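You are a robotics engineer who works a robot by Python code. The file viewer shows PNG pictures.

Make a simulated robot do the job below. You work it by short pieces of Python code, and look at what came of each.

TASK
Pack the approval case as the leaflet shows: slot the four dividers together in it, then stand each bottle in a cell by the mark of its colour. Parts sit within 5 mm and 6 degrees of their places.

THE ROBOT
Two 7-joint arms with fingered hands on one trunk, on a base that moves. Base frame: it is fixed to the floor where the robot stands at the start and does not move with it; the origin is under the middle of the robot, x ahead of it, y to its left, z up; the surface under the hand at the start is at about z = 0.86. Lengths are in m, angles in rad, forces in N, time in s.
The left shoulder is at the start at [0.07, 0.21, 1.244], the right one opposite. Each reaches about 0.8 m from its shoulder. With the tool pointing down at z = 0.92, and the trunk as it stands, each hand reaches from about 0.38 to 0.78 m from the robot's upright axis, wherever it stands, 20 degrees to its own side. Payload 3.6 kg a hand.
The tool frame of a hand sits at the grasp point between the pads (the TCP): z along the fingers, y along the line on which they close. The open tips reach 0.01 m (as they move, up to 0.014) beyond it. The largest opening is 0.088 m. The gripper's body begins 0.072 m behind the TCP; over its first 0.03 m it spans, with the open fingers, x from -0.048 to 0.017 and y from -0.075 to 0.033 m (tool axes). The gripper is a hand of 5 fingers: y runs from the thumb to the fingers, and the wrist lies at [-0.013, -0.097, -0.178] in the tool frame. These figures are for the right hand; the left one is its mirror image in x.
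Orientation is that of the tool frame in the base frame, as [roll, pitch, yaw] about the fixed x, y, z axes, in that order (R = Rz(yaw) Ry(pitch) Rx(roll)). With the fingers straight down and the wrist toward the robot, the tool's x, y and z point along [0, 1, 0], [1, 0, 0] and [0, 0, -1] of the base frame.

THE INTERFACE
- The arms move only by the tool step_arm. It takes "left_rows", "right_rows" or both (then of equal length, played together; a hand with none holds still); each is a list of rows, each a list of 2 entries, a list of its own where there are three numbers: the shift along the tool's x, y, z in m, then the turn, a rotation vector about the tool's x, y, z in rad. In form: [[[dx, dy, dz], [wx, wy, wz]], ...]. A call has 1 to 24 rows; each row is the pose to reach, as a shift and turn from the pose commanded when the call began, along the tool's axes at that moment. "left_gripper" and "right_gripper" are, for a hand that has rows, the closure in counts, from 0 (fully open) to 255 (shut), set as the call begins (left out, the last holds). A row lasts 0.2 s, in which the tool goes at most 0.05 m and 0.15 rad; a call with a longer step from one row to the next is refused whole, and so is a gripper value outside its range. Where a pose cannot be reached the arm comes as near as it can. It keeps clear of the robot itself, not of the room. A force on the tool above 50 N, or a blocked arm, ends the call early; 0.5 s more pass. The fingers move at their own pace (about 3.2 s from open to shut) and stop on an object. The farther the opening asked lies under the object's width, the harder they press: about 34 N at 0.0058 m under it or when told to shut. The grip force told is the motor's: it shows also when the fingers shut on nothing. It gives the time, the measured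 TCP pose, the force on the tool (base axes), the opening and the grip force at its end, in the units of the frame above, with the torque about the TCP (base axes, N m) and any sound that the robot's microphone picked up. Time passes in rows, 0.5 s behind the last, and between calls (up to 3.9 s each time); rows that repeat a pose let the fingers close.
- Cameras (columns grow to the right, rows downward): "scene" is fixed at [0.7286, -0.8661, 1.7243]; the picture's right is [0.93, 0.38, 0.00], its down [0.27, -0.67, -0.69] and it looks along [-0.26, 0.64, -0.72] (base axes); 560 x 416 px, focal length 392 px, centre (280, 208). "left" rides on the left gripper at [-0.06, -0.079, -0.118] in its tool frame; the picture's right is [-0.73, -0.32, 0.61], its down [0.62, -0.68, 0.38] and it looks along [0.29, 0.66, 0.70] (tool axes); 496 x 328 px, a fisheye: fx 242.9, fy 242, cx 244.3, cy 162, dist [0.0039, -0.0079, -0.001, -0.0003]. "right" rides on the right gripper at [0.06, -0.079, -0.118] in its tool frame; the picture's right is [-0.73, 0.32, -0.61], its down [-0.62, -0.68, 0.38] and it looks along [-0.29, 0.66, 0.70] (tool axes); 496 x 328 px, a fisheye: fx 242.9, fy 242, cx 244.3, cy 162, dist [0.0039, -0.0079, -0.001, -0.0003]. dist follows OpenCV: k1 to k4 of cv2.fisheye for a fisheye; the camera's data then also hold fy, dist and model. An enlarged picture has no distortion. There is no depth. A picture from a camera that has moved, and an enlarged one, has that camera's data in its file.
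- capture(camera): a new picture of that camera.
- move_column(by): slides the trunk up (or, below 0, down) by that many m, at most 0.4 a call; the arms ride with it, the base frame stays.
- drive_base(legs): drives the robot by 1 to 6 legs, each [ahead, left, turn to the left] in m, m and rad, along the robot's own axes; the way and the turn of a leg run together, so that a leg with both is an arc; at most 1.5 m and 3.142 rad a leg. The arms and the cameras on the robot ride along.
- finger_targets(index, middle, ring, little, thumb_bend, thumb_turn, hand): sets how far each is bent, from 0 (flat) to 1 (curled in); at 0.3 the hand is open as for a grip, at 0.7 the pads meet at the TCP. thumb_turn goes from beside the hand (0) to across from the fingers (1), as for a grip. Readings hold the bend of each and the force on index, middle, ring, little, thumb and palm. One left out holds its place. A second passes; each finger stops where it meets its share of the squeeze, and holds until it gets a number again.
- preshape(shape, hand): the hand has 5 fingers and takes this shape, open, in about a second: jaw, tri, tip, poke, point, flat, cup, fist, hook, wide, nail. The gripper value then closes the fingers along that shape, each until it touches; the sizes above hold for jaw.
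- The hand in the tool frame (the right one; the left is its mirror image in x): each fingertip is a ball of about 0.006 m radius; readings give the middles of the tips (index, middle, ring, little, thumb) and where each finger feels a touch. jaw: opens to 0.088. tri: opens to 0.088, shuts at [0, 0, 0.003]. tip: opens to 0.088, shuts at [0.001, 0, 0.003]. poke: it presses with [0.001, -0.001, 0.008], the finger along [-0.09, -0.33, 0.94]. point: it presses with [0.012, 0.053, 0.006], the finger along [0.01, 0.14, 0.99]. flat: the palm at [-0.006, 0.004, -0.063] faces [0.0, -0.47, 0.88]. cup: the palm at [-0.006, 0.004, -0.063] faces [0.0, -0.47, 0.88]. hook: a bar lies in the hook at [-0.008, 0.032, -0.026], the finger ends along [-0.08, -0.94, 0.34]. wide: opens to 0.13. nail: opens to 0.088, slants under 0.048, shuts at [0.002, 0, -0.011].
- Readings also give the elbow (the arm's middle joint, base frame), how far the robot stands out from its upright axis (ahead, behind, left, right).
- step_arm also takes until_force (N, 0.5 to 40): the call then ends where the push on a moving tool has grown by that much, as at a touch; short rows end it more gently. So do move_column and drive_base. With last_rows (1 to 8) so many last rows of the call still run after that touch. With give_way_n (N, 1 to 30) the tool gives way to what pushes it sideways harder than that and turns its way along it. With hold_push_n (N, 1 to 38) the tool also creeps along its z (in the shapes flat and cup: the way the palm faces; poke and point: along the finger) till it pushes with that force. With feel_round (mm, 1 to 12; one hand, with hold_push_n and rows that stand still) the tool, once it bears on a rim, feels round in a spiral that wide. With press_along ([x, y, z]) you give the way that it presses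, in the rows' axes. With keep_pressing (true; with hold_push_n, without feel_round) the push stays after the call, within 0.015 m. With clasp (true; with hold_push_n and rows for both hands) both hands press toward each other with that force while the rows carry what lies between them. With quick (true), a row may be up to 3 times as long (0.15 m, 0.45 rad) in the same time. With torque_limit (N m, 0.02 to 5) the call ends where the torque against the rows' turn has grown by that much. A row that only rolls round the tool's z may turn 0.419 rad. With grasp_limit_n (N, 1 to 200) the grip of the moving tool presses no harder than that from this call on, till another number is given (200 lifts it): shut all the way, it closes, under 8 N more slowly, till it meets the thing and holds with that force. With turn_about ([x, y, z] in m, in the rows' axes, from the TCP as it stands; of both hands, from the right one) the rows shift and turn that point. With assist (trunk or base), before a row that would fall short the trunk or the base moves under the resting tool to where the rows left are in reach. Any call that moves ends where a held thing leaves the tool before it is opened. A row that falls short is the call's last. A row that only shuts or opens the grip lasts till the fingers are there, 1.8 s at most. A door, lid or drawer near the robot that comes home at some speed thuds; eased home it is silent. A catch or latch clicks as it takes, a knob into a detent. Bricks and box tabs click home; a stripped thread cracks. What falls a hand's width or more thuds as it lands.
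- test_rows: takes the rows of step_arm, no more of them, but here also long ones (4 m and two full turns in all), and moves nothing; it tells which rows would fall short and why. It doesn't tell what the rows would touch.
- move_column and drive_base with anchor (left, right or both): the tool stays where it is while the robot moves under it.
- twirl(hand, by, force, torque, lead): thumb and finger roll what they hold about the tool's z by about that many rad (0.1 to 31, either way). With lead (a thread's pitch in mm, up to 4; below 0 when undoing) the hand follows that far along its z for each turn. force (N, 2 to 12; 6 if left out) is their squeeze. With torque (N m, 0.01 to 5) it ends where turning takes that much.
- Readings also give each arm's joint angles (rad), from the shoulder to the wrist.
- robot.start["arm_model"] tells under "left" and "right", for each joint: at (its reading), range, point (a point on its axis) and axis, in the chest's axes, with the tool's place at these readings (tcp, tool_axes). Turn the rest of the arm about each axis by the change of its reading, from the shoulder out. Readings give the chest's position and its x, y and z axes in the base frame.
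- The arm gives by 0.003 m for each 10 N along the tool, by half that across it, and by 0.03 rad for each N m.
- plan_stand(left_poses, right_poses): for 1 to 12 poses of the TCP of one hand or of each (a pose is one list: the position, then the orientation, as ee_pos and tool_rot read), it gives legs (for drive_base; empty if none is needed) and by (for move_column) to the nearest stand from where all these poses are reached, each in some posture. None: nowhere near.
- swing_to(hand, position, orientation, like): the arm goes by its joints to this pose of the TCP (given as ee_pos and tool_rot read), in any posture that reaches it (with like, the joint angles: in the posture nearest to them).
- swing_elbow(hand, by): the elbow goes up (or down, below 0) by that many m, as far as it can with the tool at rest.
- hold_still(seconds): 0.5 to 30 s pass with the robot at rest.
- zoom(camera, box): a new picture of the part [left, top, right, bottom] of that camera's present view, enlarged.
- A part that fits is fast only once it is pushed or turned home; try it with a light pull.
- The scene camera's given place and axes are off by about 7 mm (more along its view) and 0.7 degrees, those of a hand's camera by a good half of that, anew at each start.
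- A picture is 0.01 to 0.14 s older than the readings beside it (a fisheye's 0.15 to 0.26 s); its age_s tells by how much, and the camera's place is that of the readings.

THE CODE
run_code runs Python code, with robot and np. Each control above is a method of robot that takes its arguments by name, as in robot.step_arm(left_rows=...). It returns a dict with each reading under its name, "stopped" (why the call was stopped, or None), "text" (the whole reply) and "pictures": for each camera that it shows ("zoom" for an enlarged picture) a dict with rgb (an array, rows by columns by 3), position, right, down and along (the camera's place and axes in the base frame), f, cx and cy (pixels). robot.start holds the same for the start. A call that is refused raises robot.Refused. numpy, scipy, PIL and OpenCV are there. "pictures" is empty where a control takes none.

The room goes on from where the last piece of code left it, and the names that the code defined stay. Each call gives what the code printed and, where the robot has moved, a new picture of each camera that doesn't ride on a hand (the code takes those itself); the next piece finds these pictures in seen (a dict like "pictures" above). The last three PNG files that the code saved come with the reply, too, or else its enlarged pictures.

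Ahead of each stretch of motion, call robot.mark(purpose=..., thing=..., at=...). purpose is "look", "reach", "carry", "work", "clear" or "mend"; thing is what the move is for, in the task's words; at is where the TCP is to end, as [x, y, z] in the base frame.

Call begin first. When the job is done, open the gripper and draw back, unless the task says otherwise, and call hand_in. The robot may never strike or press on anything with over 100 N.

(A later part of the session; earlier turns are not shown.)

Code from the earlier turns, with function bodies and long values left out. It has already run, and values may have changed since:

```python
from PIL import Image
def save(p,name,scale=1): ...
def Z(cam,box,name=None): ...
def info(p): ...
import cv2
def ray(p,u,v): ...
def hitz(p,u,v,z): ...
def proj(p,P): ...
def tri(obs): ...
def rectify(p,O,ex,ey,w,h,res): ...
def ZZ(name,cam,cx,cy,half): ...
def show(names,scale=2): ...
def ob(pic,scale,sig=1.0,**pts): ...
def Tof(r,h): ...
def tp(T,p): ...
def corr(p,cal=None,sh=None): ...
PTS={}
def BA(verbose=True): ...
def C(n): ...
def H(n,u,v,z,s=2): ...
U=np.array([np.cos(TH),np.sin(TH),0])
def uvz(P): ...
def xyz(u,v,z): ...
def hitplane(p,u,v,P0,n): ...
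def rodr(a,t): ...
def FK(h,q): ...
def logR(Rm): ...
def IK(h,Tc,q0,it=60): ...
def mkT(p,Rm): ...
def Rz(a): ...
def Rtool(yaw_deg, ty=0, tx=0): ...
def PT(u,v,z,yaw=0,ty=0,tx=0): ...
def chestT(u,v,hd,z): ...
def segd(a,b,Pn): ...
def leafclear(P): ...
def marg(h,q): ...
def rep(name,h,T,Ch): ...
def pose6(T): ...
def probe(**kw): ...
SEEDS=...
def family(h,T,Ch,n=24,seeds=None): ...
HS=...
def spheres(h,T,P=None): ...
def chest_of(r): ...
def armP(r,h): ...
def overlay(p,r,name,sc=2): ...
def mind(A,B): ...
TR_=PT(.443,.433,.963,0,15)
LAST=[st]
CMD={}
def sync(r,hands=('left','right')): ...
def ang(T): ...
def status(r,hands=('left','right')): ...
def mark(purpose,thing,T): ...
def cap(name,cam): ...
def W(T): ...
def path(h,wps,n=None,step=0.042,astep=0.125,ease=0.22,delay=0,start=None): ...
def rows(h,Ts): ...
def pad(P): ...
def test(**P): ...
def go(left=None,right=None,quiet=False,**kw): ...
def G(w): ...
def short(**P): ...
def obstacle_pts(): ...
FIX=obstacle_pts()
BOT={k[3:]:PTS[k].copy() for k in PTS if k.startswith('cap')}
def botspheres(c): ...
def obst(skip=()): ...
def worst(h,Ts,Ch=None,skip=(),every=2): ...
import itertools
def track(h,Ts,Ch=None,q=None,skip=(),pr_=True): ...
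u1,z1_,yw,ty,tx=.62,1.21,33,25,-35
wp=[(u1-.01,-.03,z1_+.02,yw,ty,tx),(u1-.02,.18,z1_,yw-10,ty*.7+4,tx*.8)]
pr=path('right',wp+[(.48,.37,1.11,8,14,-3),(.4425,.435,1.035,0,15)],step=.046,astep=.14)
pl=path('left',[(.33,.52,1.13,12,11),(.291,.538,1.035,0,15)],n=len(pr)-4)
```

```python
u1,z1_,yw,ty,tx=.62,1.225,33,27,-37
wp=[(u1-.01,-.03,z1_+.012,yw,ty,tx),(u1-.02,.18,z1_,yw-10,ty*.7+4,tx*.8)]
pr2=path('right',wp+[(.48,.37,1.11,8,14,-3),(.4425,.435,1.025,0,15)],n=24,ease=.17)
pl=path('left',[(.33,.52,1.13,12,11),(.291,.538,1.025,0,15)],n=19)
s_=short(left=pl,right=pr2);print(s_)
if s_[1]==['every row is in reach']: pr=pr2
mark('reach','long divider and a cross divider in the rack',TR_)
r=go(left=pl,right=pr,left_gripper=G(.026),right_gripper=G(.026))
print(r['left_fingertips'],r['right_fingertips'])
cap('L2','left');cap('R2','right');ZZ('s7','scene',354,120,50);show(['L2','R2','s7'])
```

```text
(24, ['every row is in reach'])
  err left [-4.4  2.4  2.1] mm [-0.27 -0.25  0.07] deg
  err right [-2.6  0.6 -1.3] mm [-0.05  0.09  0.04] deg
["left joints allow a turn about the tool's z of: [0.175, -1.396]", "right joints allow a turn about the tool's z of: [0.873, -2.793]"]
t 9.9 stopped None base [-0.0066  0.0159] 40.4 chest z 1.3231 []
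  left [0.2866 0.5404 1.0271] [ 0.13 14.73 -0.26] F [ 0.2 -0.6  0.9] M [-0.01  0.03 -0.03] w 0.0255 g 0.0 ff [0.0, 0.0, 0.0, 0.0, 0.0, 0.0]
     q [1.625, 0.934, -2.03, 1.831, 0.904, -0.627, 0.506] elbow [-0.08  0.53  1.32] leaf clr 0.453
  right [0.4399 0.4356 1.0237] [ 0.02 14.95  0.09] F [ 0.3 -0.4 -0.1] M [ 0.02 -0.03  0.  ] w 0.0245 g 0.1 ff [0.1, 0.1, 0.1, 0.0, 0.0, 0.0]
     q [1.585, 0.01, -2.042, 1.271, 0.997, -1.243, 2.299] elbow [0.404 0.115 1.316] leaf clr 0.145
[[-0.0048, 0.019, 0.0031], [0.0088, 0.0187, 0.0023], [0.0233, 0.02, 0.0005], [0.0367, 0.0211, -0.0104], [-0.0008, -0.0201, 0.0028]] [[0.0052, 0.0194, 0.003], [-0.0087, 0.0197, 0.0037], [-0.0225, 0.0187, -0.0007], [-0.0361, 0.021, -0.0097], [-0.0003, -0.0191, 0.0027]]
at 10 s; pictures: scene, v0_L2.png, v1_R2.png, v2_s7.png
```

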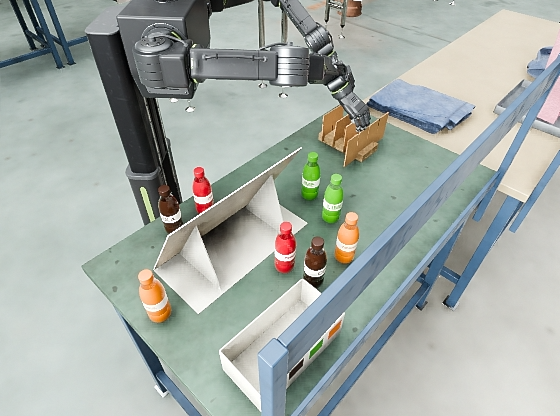

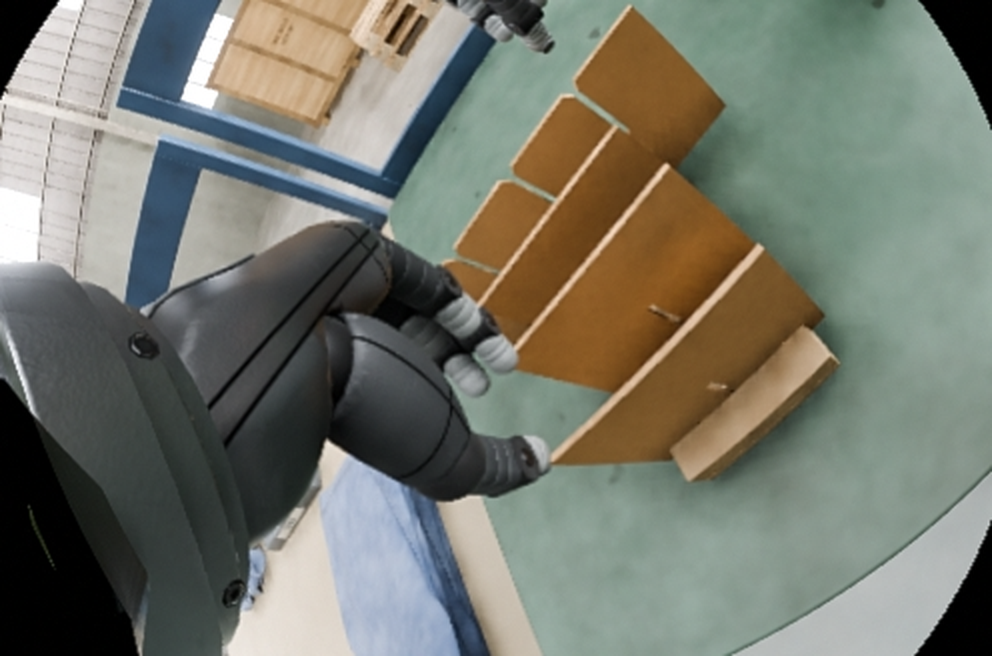

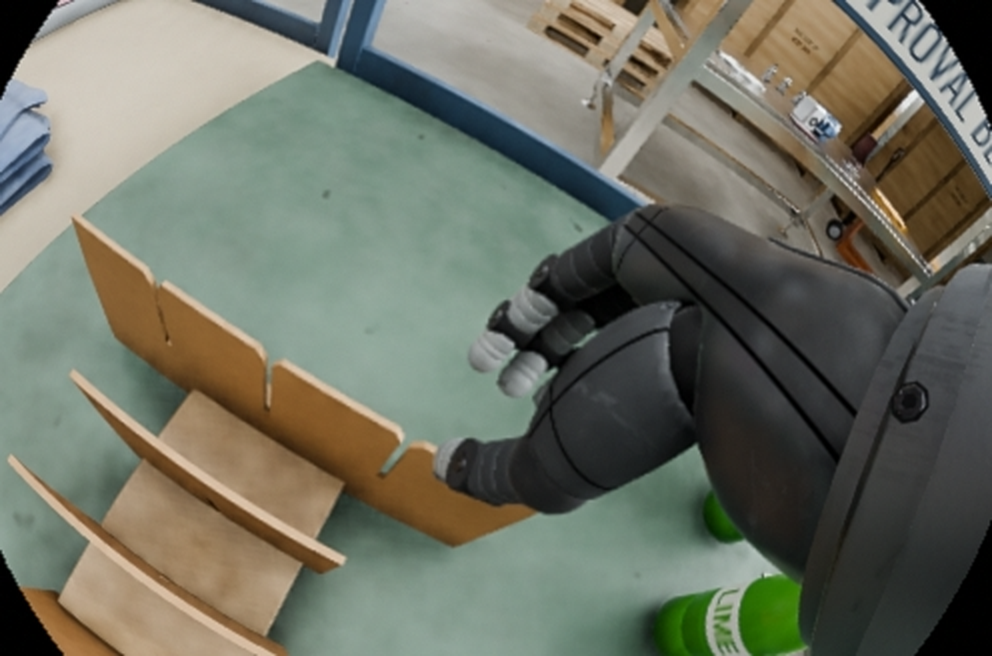

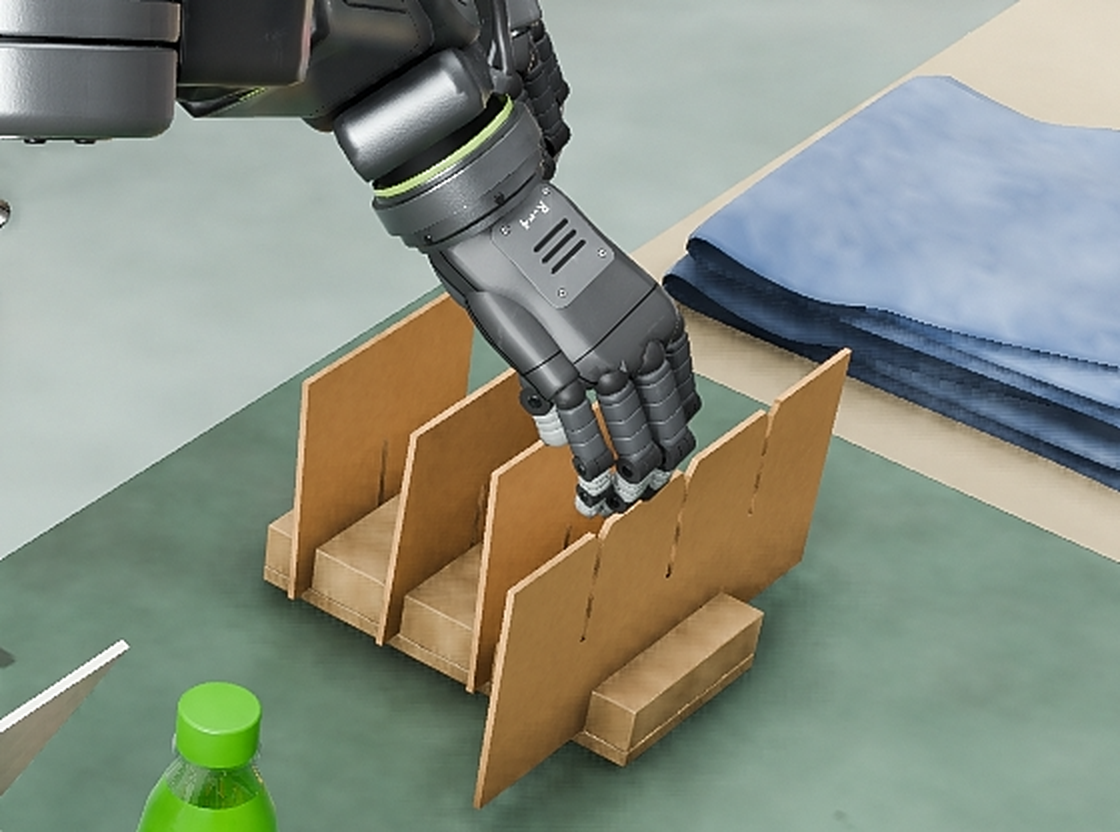

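```python
ZZ('l5','left',345,175,80);ZZ('l6','left',295,75,72);ZZ('r6','right',175,225,85);ZZ('r7','right',75,175,72)
show(['l5','l6','r6'])
```

```text
at 10 s; pictures: v0_l5.png, v1_l6.png, v2_r6.png
```

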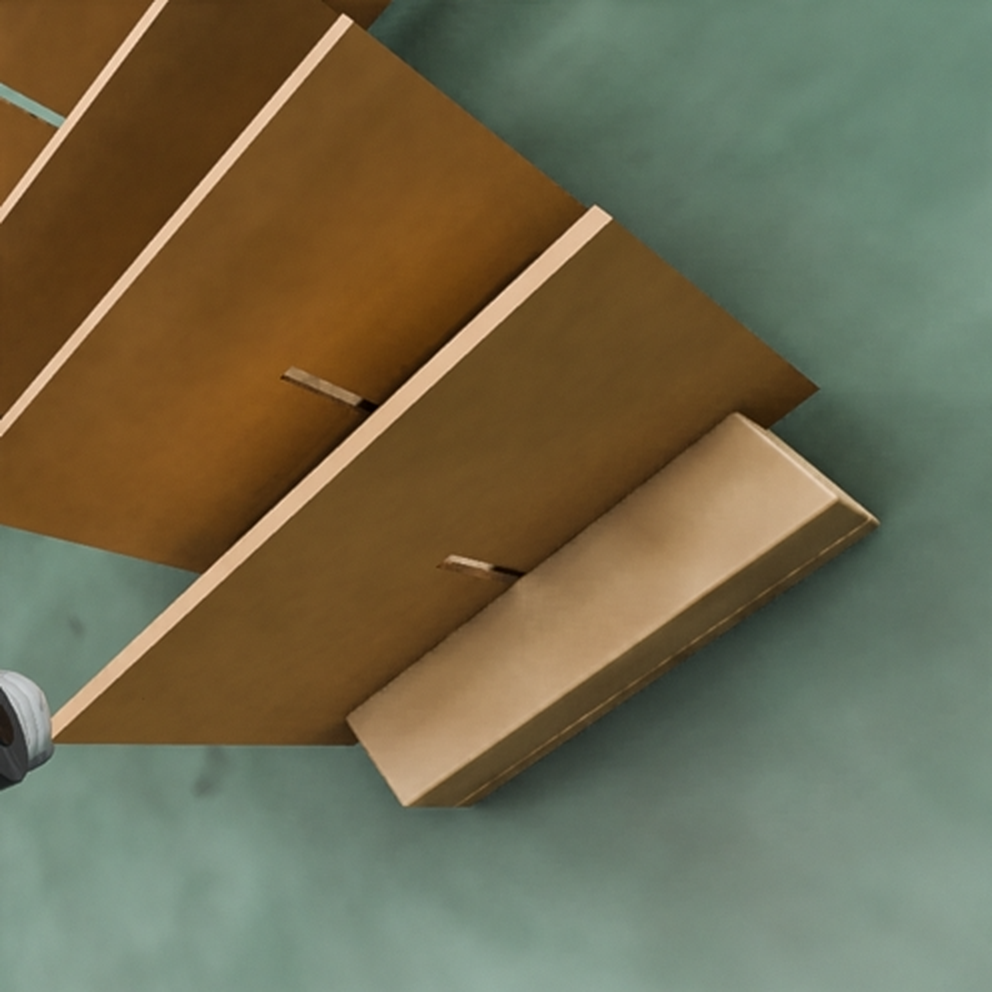

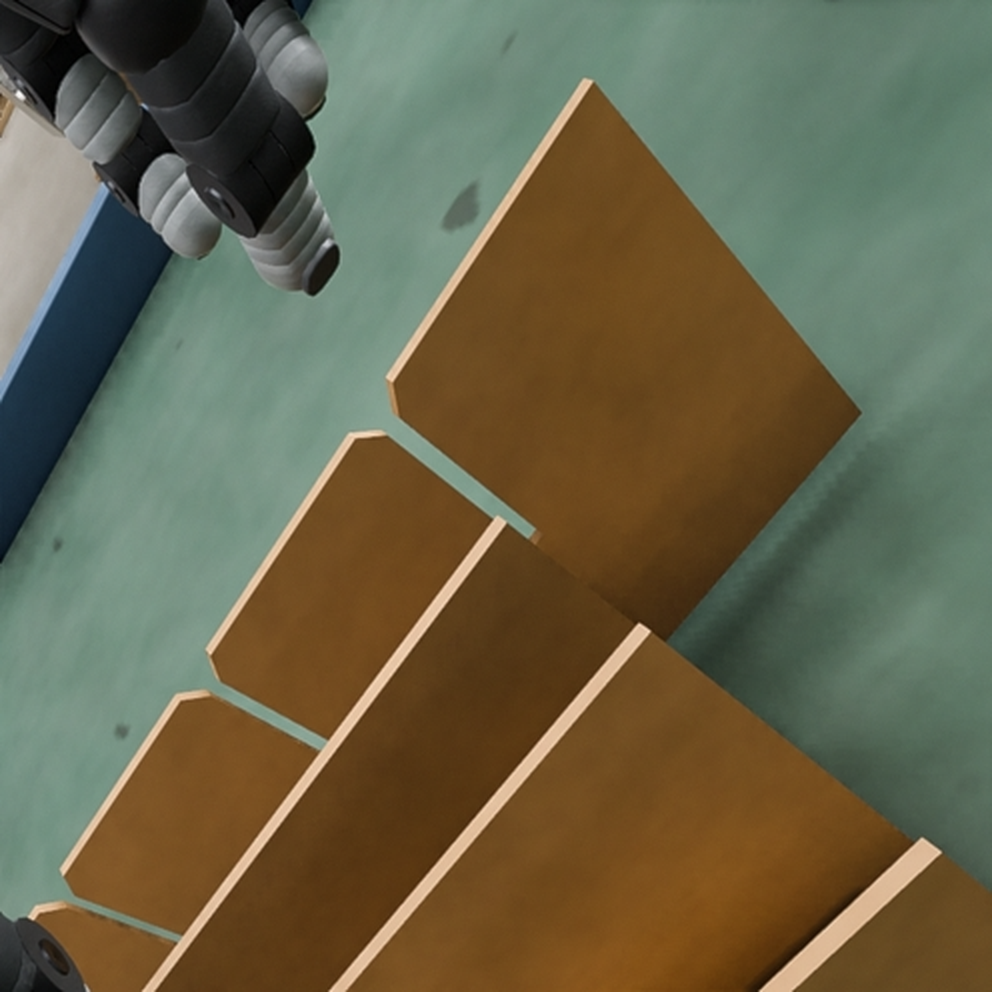

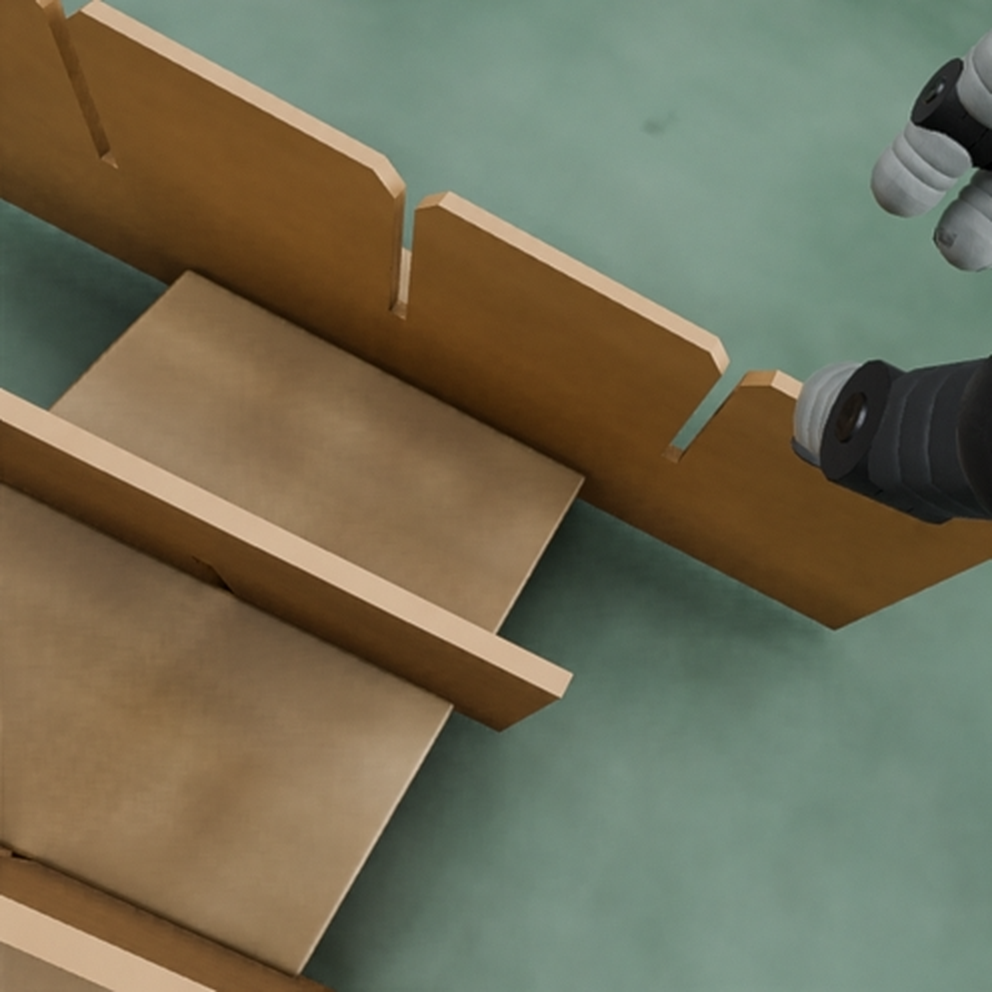

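```python
show(['r7'])
```

```text
at 10 s; pictures: v0_r7.png
```

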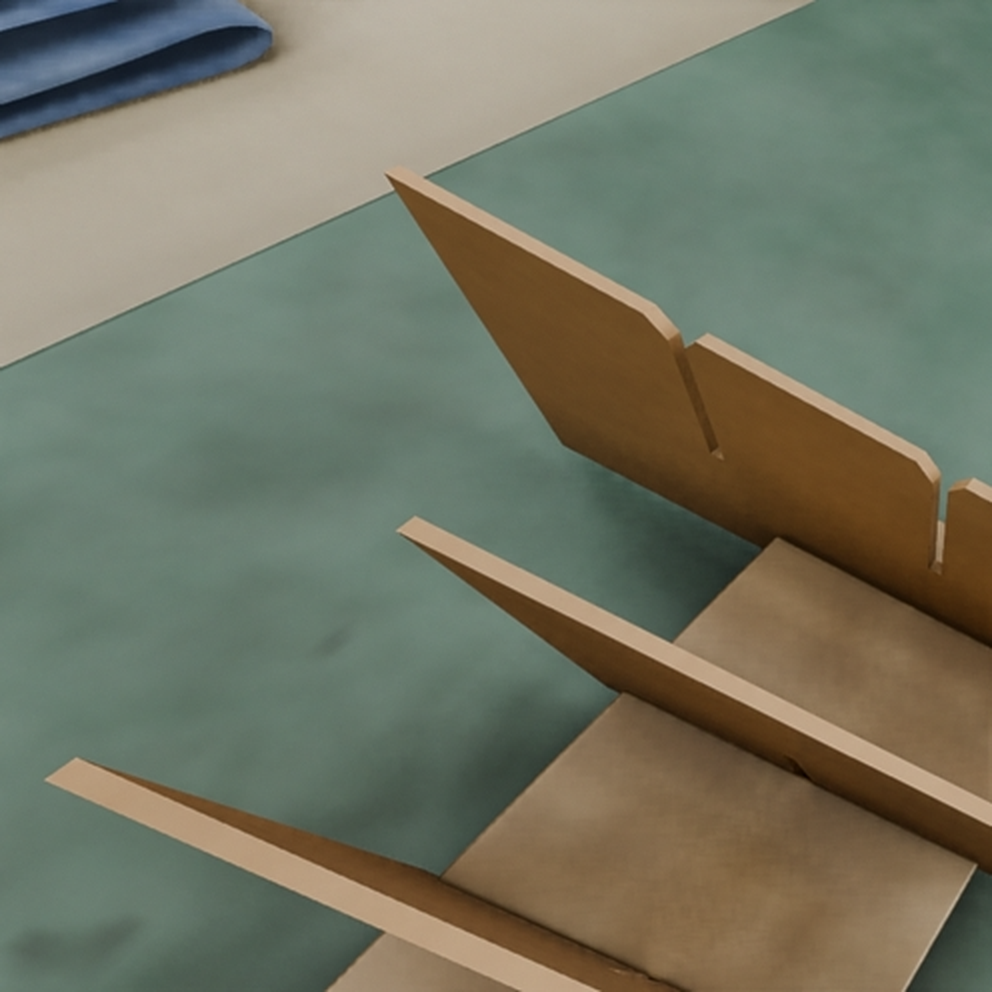

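```python
ob('l5',2,1.0,sh3T=(603.5,211),sh2T=(348,17),t_rack2=(880,523))
ob('l6',2,1.0,sh3T=(931.5,845),sh2T=(644.5,626),sh1T=(502.5,518),longT=(589.5,80),t_s8=(463,208))
ob('r6',2,1.0,sh1T=(567.5,686))
ob('r7',2,1.0,longT2=(392.5,170.5),sh1T2=(406.5,523),sh2T2=(61.5,768.5))
BA(False)
for n in PTS:
    if n.startswith(('sh','long')): print(n,uvz(PTS[n]))
u0=uvz(PTS['longT'])[0]-0.0015
def HU(n,a,b,u): return uvz(hitplane(C(n),a/2,b/2,xyz(u,0,0),U))
for nm,a,b in [('l6',862,412),('l6',594,82),('l6',394,381),('l6',400,418),('l6',355,436),('l6',390,435),('l6',542,535),('l6',213,654),('l6',220,683),('l6',181,700),('l6',213,695),('r6',835,630),('r6',664,456),('r6',678,463),('r6',390,312),('r6',404,319),('r6',705,346),('r6',721,374),('r6',739,385),('r6',771,386),('r7',563,445),('r7',711,453),('r7',724,460)]: print(nm,a,b,HU(nm,a,b,u0))
zt=PTS['sh1T'][2]
print('thick',uvz(H('r6',574,675,zt)-H('r6',561,697,zt)),uvz(H('l5',595,205,zt)-H('l5',612,217,zt)))
def draw(n,pts=(),lines=(),balls=(),name=None,sc=2):
    p=C(n);im=cv2.resize(np.asarray(p['rgb']).astype(np.uint8),None,fx=sc,fy=sc,interpolation=cv2.INTER_CUBIC)
    I=lambda c:(int(round((c[0]*sc-.5)*16)),int(round((c[1]*sc-.5)*16)))
    for P in pts: cv2.circle(im,I(proj(p,P)[0]),40,(0,0,255),1,cv2.LINE_AA,4)
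    for P,rad in balls:
        dd=(P-p['position'])@p['along']
        if dd>0.02: cv2.circle(im,I(proj(p,P)[0]),int(16*sc*p['f']*rad/dd),(255,0,0),1,cv2.LINE_AA,4)
    for Ln in lines:
        Ln=np.array(Ln)
        for a,b in zip(Ln[:-1],Ln[1:]):
            Q=np.linspace(a,b,12);Q=Q[(Q-p['position'])@p['along']>0.01]
            if len(Q)<2: continue
            c=np.clip(proj(p,Q),-5000,5000)
            for i in range(len(c)-1): cv2.line(im,I(c[i]),I(c[i+1]),(0,80,255),1,cv2.LINE_AA,4)
    Image.fromarray(im).save(name or f'd_{n}.png')
def tips(r,h): return [(tp(Tof(r,h),t),.006) for t in r[h+'_fingertips']]
draw('l6',balls=tips(r,'right'));draw('r6',balls=tips(r,'right'));draw('L2',balls=tips(r,'left'))
```

```text
cost 39.278209072062054 z table/cap/rim [0.8604 1.0256 0.9499] [0.0017 0.0016 0.0018]
scene [ 0.017   0.0125 -0.0036 -0.0025 -0.0016 -0.0203] [0.0014 0.0014 0.0012 0.0018 0.0018 0.0021]
left [ 0.002  -0.0026 -0.0024 -0.0031  0.0022 -0.0064] [0.0015 0.0015 0.0014 0.0012 0.0011 0.0015]
right [-0.0025  0.0015  0.0005 -0.0022  0.0018  0.0056] [0.0016 0.0017 0.0014 0.0014 0.0011 0.0014]
longB [0.4422 0.3881 0.8677]
longT [0.4425 0.3875 0.9785]
longT2 [0.4418 0.6364 0.9778]
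sh1B [0.3923 0.451  0.868 ]
sh1T2 [0.388  0.5737 0.9778]
sh2B [0.3422 0.4509 0.8682]
sh2T2 [0.3457 0.5739 0.9772]
sh1T [0.3879 0.4504 0.9789]
sh2T [0.3464 0.4505 0.9785]
sh3B [0.292  0.4508 0.8675]
sh3T [0.2881 0.4505 0.9782]
sh3T2 [0.2874 0.5737 0.9773]
l6 862 412 [0.441  0.3875 0.8683]
l6 594 82 [0.441  0.3875 0.9783]
l6 394 381 [0.441  0.443  0.9784]
l6 400 418 [0.441  0.4473 0.9723]
l6 355 436 [0.441  0.4548 0.9789]
l6 390 435 [0.441  0.4508 0.972 ]
l6 542 535 [0.441  0.4477 0.9228]
l6 213 654 [0.441  0.506  0.9782]
l6 220 683 [0.441  0.5109 0.9723]
l6 181 700 [0.441  0.5183 0.9785]
l6 213 695 [0.441  0.514  0.9721]
r6 835 630 [0.441  0.3866 0.8686]
r6 664 456 [0.441  0.4498 0.9224]
r6 678 463 [0.441  0.4465 0.9226]
r6 390 312 [0.441  0.5136 0.9218]
r6 404 319 [0.441  0.5104 0.922 ]
r6 705 346 [0.441  0.456  0.9788]
r6 721 374 [0.441  0.4508 0.972 ]
r6 739 385 [0.441  0.447  0.9715]
r6 771 386 [0.441  0.4425 0.9774]
r7 563 445 [0.441  0.6365 0.8671]
r7 711 453 [0.441  0.5771 0.9219]
r7 724 460 [0.441  0.5734 0.9218]
thick [ 0.003  -0.0002  0.    ] [0.003  0.0001 0.    ]
at 10 s; pictures: d_l6.png, d_r6.png, d_L2.png
```

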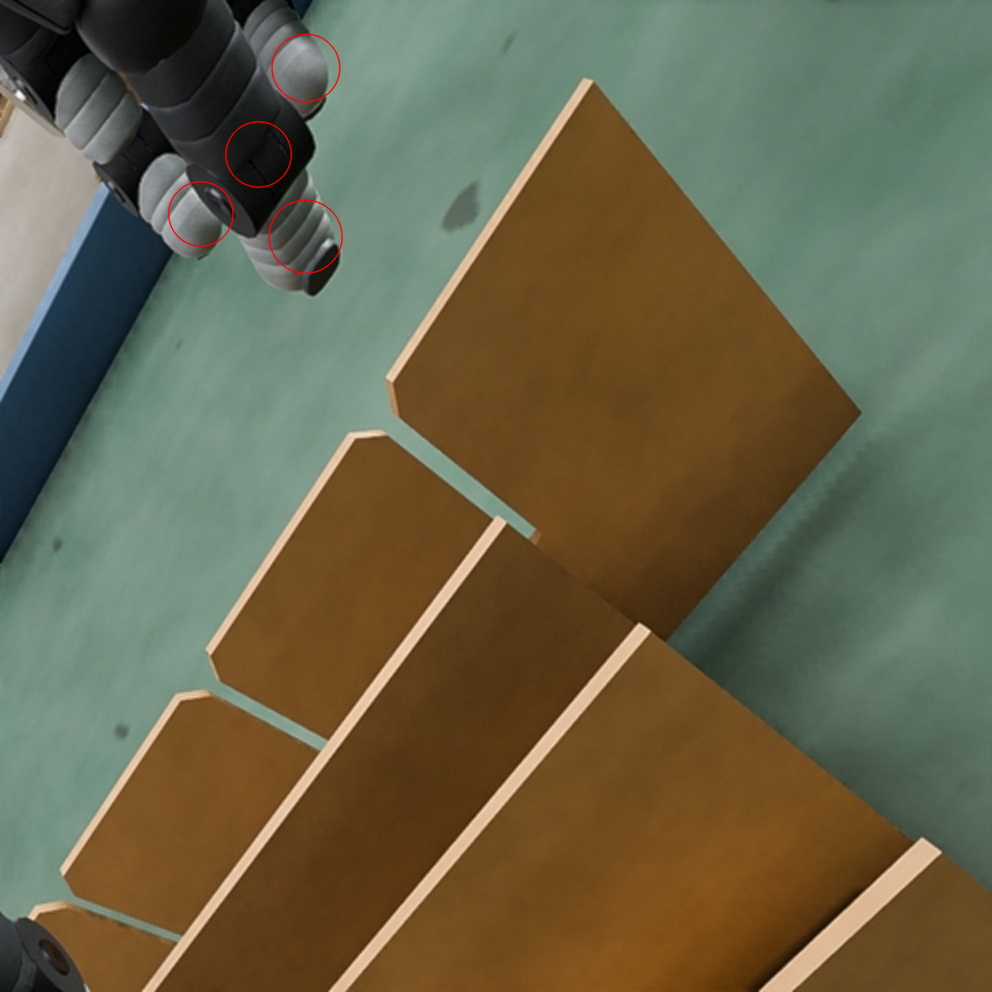

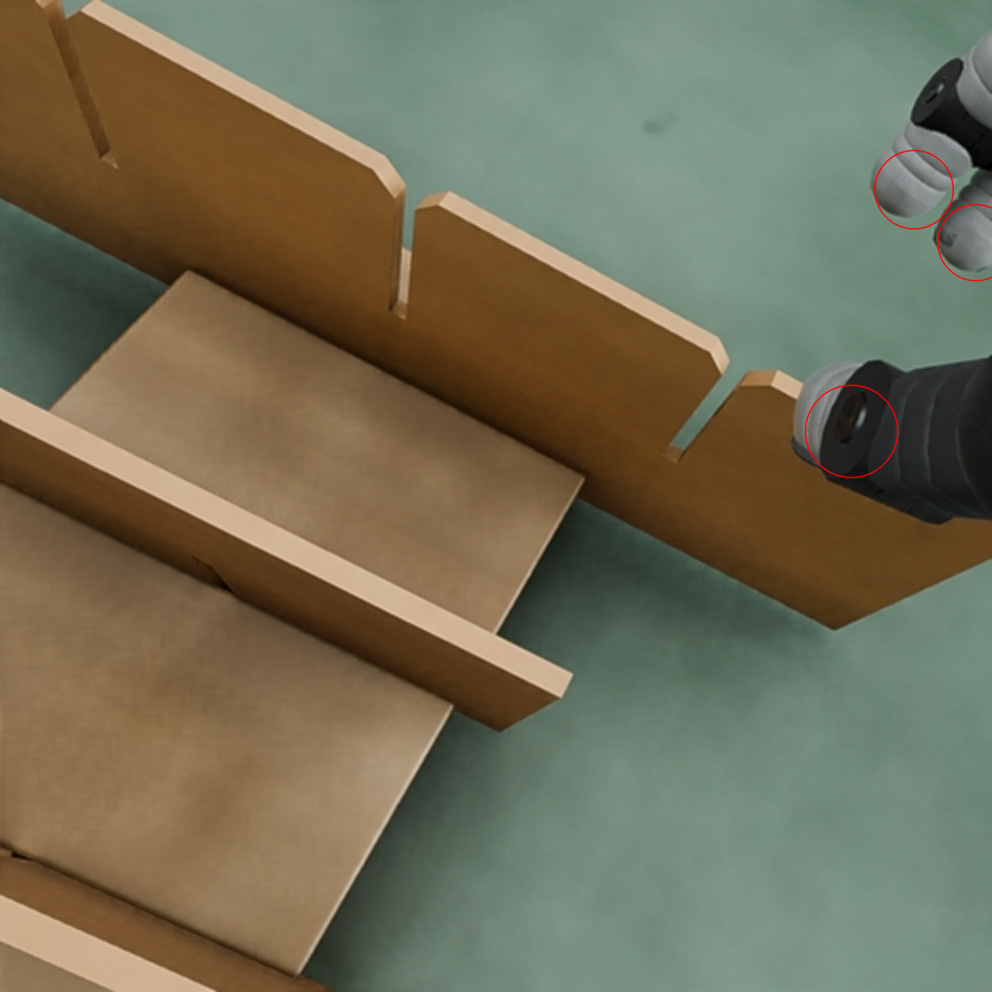

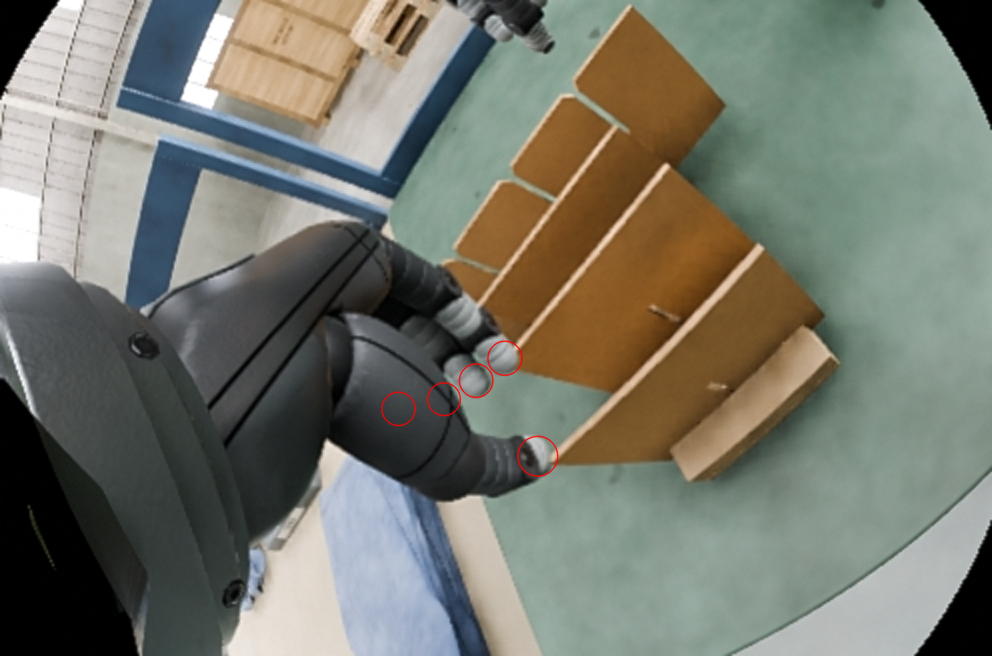

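```python
sync(r)
TR_=PT(.4424,.434,.963,0,15);TL_=PT(.291,.537,.963,0,15)
pr=path('right',[W(TR_)],n=5);pl=path('left',[W(TL_)],n=5)
print(short(left=pl,right=pr))
r=go(left=pl,right=pr);sync(r)
if not r['stopped']:
    r=go(left=[TL_]*6,right=[TR_]*6,left_gripper=255,right_gripper=255,grasp_limit_n=20)
    print(r['left_fingertips'],r['right_fingertips']);print(r['text'])
cap('L3','left');cap('R3','right');ZZ('s8','scene',354,130,45);show(['L3','R3','s8'])
```

```text
(5, ['every row is in reach'])
  err left [-0.6 -2.   0.4] mm [0.07 0.25 0.03] deg
  err right [ 2.3 -2.3  0.1] mm [-0.05  0.09  0.04] deg
["left joints allow a turn about the tool's z of: [0.175, -1.047]", "right joints allow a turn about the tool's z of: [0.698, -2.443]"]
t 11.5 stopped None base [-0.0065  0.0159] 40.4 chest z 1.3228 []
  left [0.2904 0.535  0.9634] [-0.04 15.07  0.26] F [ 0.4 -0.6  0.7] M [-0.01 -0.   -0.03] w 0.0255 g 0.0 ff [0.1, 0.0, 0.1, 0.0, 0.1, 0.1]
     q [1.449, 0.867, -1.998, 1.728, 0.717, -0.571, 0.618] elbow [-0.061  0.525  1.282] leaf clr 0.439
  right [0.4447 0.4317 0.9631] [ 0.02 14.95  0.09] F [-0.   0.1 -0.1] M [-0.04  0.    0.  ] w 0.0245 g 0.1 ff [0.1, 0.1, 0.0, 0.0, 0.1, 0.0]
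     q [1.459, -0.021, -2.082, 1.155, 0.913, -1.168, 2.318] elbow [0.4   0.119 1.276] leaf clr 0.113
  err left [ 2.1  0.3 -0.7] mm [ 0.24  0.36 -0.23] deg
  err right [0.9 1.  2. ] mm [ 0.07 -0.25  0.18] deg
["left joints allow a turn about the tool's z of: [0.175, -1.047]", "right joints allow a turn about the tool's z of: [0.698, -2.443]"]
t 13.5 stopped None base [-0.0066  0.0159] 40.4 chest z 1.3227 []
  left [0.2931 0.5373 0.9623] [-0.32 15.24  0.38] F [-0.3 -1.3 -0.6] M [ 0.05  0.05 -0.17] w 0.0002 g 20.0 ff [7.6, 5.8, 5.4, 0.3, 19.2, 0.1]
     q [1.454, 0.862, -2.004, 1.716, 0.731, -0.562, 0.602] elbow [-0.059  0.524  1.286] leaf clr 0.440
  right [0.4433 0.435  0.965 ] [ 0.25 15.07 -0.26] F [-0.  -0.2 -0.3] M [-0.07  0.01  0.23] w 0.0 g 20.2 ff [6.2, 5.7, 4.6, 2.8, 19.7, 0.1]
     q [1.435, -0.019, -2.044, 1.147, 0.876, -1.19, 2.3] elbow [0.392 0.117 1.269] leaf clr 0.108
[[-0.0046, 0.003, 0.0018], [0.0096, 0.0037, 0.0044], [0.0244, 0.0022, 0.0007], [0.0358, 0.0002, -0.0106], [0.0003, -0.0077, 0.0029]] [[0.004, 0.0043, 0.002], [-0.0094, 0.003, 0.0042], [-0.0239, 0.003, 0.0013], [-0.0354, 0.0029, -0.0103], [0.0002, -0.0064, 0.0029]]
time: 13.5
left_ee_pos: [0.4684, 0.394, 0.9623]
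left_tool_rot: [-3.135, -0.266, 1.193]
left_force: [-0.7, -1.1, -0.6]
left_mean force: [0.21, 0.13, 0.34]
left_moment: [0.07, 0.03, -0.17]
left_width: 0.0002
left_grasp_force: 20.0
left_shape: jaw
left_bend: [0.71, 0.71, 0.71, 0.72, 0.7, 1.0]
left_finger forces: [7.6, 5.8, 5.4, 0.3, 19.2, 0.1]
left_fingertips: [[-0.0046, 0.003, 0.0018], [0.0096, 0.0037, 0.0044], [0.0244, 0.0022, 0.0007], [0.0358, 0.0002, -0.0106], [0.0003, -0.0077, 0.0029]]
left_touch: [[-0.0046, -0.0001, 0.0023], [0.0089, -0.0011, 0.0032], [0.0241, -0.0012, 0.001], [0.0352, -0.0011, -0.0061], [0.0002, -0.0035, 0.0026]]
left_joint angles: [1.454, 0.862, -2.004, 1.716, 0.731, -0.562, 0.602]
left_elbow: [0.1352, 0.5099, 1.2863]
right_ee_pos: [0.5711, 0.2441, 0.965]
right_tool_rot: [3.137, -0.263, 1.203]
right_force: [-0.1, -0.2, -0.3]
right_mean force: [-0.24, 0.01, 0.43]
right_moment: [-0.06, 0.03, 0.23]
right_width: 0.0
right_grasp_force: 20.2
right_shape: jaw
right_bend: [0.71, 0.71, 0.71, 0.71, 0.7, 1.0]
right_finger forces: [6.2, 5.7, 4.6, 2.8, 19.7, 0.1]
right_fingertips: [[0.004, 0.0043, 0.002], [-0.0094, 0.003, 0.0042], [-0.0239, 0.003, 0.0013], [-0.0354, 0.0029, -0.0103], [0.0002, -0.0064, 0.0029]]
right_touch: [[0.004, 0.0005, 0.0018], [-0.0085, 0.0009, 0.0051], [-0.0244, -0.0006, 0.0011], [-0.0363, -0.0014, -0.0099], [0.0004, -0.0034, 0.0034]]
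right_joint angles: [1.435, -0.019, -2.044, 1.147, 0.876, -1.19, 2.3]
right_elbow: [0.4074, -0.0331, 1.2692]
left joints allow a turn about the tool's z of: [0.175, -1.047]
right joints allow a turn about the tool's z of: [0.698, -2.443]
trunk travel left (down, up): [-0.858, 0.082]
robot x, y, heading: [-0.0004, 0.0172, 0.333]
stands out: [0.638, 0.267, 0.503, 0.271]
chest position: [0.0061, 0.0181, 1.3227]
chest axes: [[0.9465, 0.3228, -0.0034], [-0.3228, 0.9465, -0.0012], [0.0028, 0.0022, 1.0]]
at 13 s; pictures: scene, v0_L3.png, v1_R3.png, v2_s8.png
```

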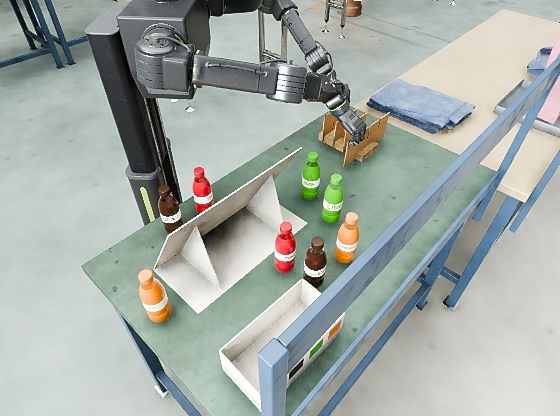

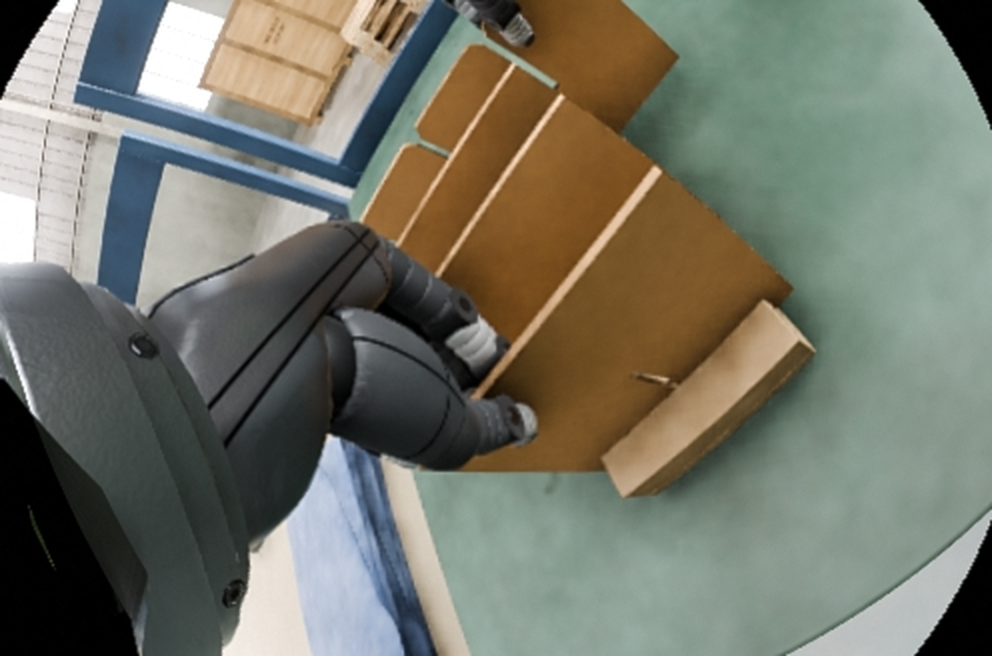

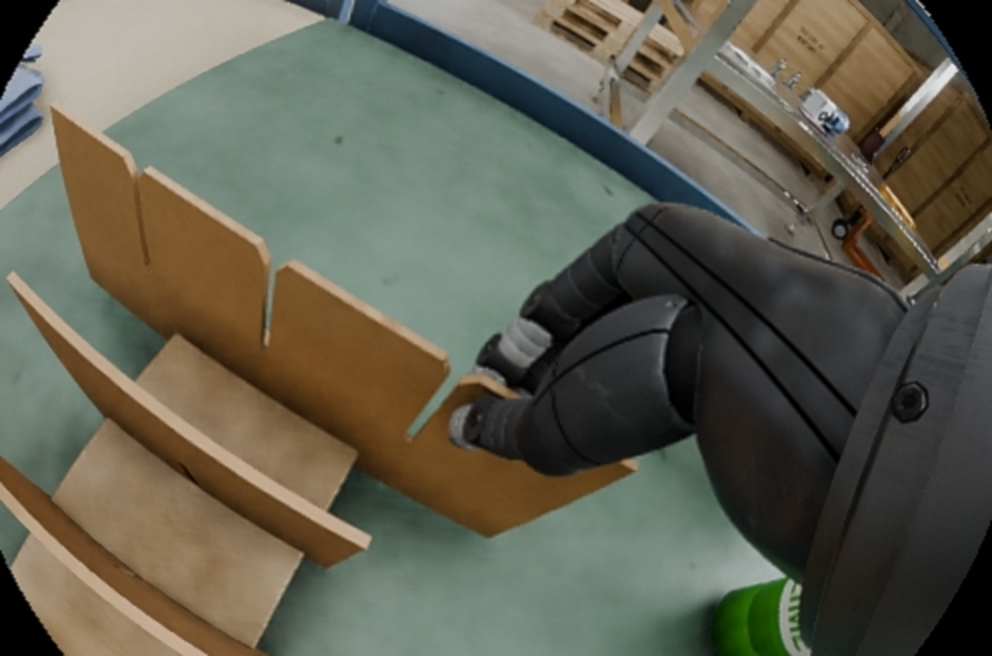

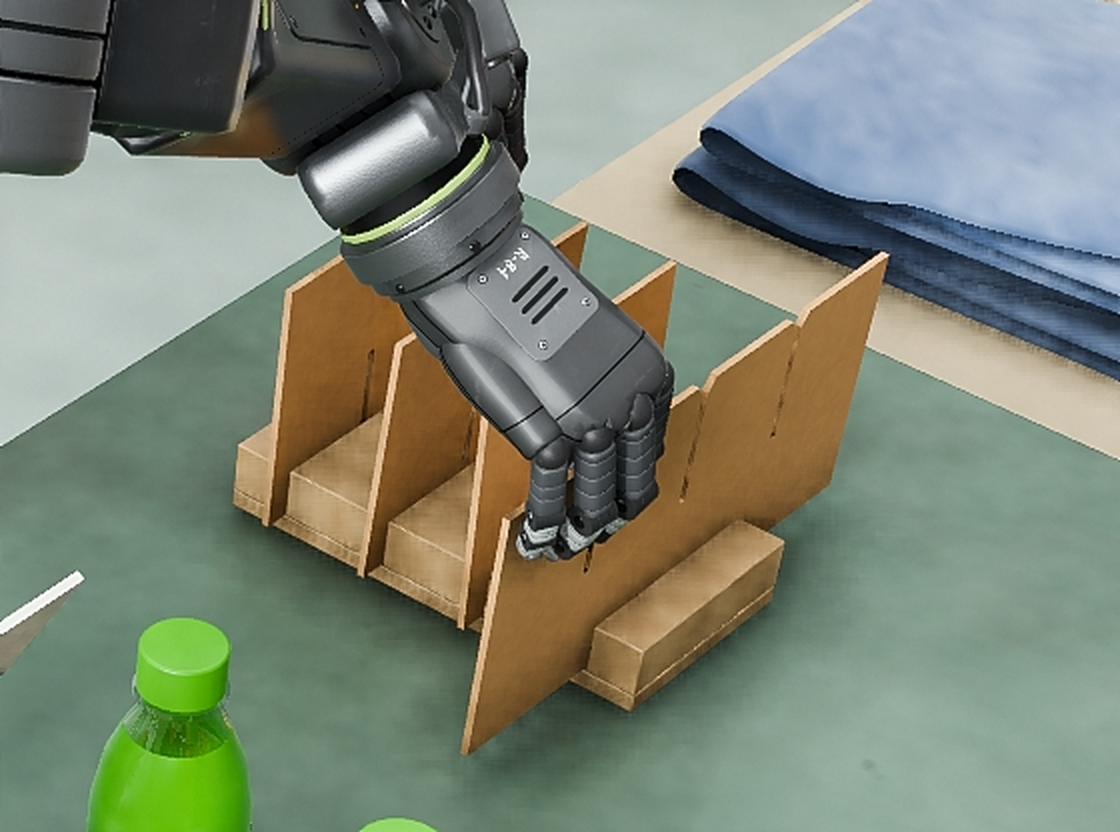

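```python
sync(r)
mark('carry','long divider and first cross divider to the case',PT(.733,-.32,.96))
def shift(h,d,n,ease=0.22):
    w=W(CMD[h]);w[:len(d)]+=d;return path(h,[w],n=n,ease=ease)
r=go(left=shift('left',[0,0,.035],4),right=shift('right',[0,0,.035],4))
print(r['left_fingertips'],r['right_fingertips'],r.get('left_touch'),r.get('right_touch'),r['left_bend'],r['right_bend'])
cap('L3','left');cap('R3','right');ZZ('s8','scene',354,125,50);show(['L3','R3','s8'])
```

```text
err left [-1.   0.5  0.7] mm [-0.23 -0.17  0.18] deg
  err right [-1.1 -0.1  0.8] mm [ 0.06 -0.11 -0.37] deg
["left joints allow a turn about the tool's z of: [0.175, -1.047]", "right joints allow a turn about the tool's z of: [0.873, -2.618]"]
t 14.7 stopped None base [-0.0065  0.0159] 40.4 chest z 1.3227 []
  left [0.292  0.5378 0.998 ] [-0.1  15.01  0.21] F [-0.1  0.8  0.3] M [ 0.05 -0.   -0.01] w 0.0002 g 19.9 ff [13.7, 3.7, 4.0, 0.0, 21.3, 0.0]
     q [1.538, 0.899, -2.002, 1.78, 0.827, -0.611, 0.545] elbow [-0.069  0.527  1.304] leaf clr 0.443
  right [0.4421 0.4349 1.0008] [-0.1  15.13 -0.38] F [ 0.2 -0.5  0.4] M [-0.    0.01  0.02] w 0.0 g 19.5 ff [11.7, 4.6, 0.4, 0.1, 16.6, 0.1]
     q [1.499, 0.014, -1.997, 1.23, 0.906, -1.258, 2.286] elbow [0.404 0.113 1.29 ] leaf clr 0.121
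[[-0.0088, 0.0028, 0.0019], [0.0087, 0.0024, 0.003], [0.0232, -0.0012, 0.0001], [0.0358, 0.0002, -0.0106], [-0.0017, -0.0072, 0.0031]] [[0.0002, 0.0069, 0.0032], [-0.0102, 0.0033, 0.0034], [-0.024, -0.0026, -0.0017], [-0.0348, 0.0009, -0.0109], [0.0016, -0.0043, 0.0026]] [[-0.0095, 0.0013, 0.0036], [0.0083, -0.002, 0.0028], [0.0231, -0.0044, -0.0004], None, [-0.0009, -0.0034, 0.0026]] [[0.0033, 0.0034, 0.0034], [-0.008, -0.0012, 0.0035], [-0.0216, -0.0067, -0.0005], None, [-0.0006, -0.0007, 0.0011]] [0.71, 0.71, 0.72, 0.72, 0.7, 1.0] [0.69, 0.71, 0.73, 0.72, 0.71, 1.0]
at 15 s; pictures: scene, v0_L3.png, v1_R3.png, v2_s8.png
```

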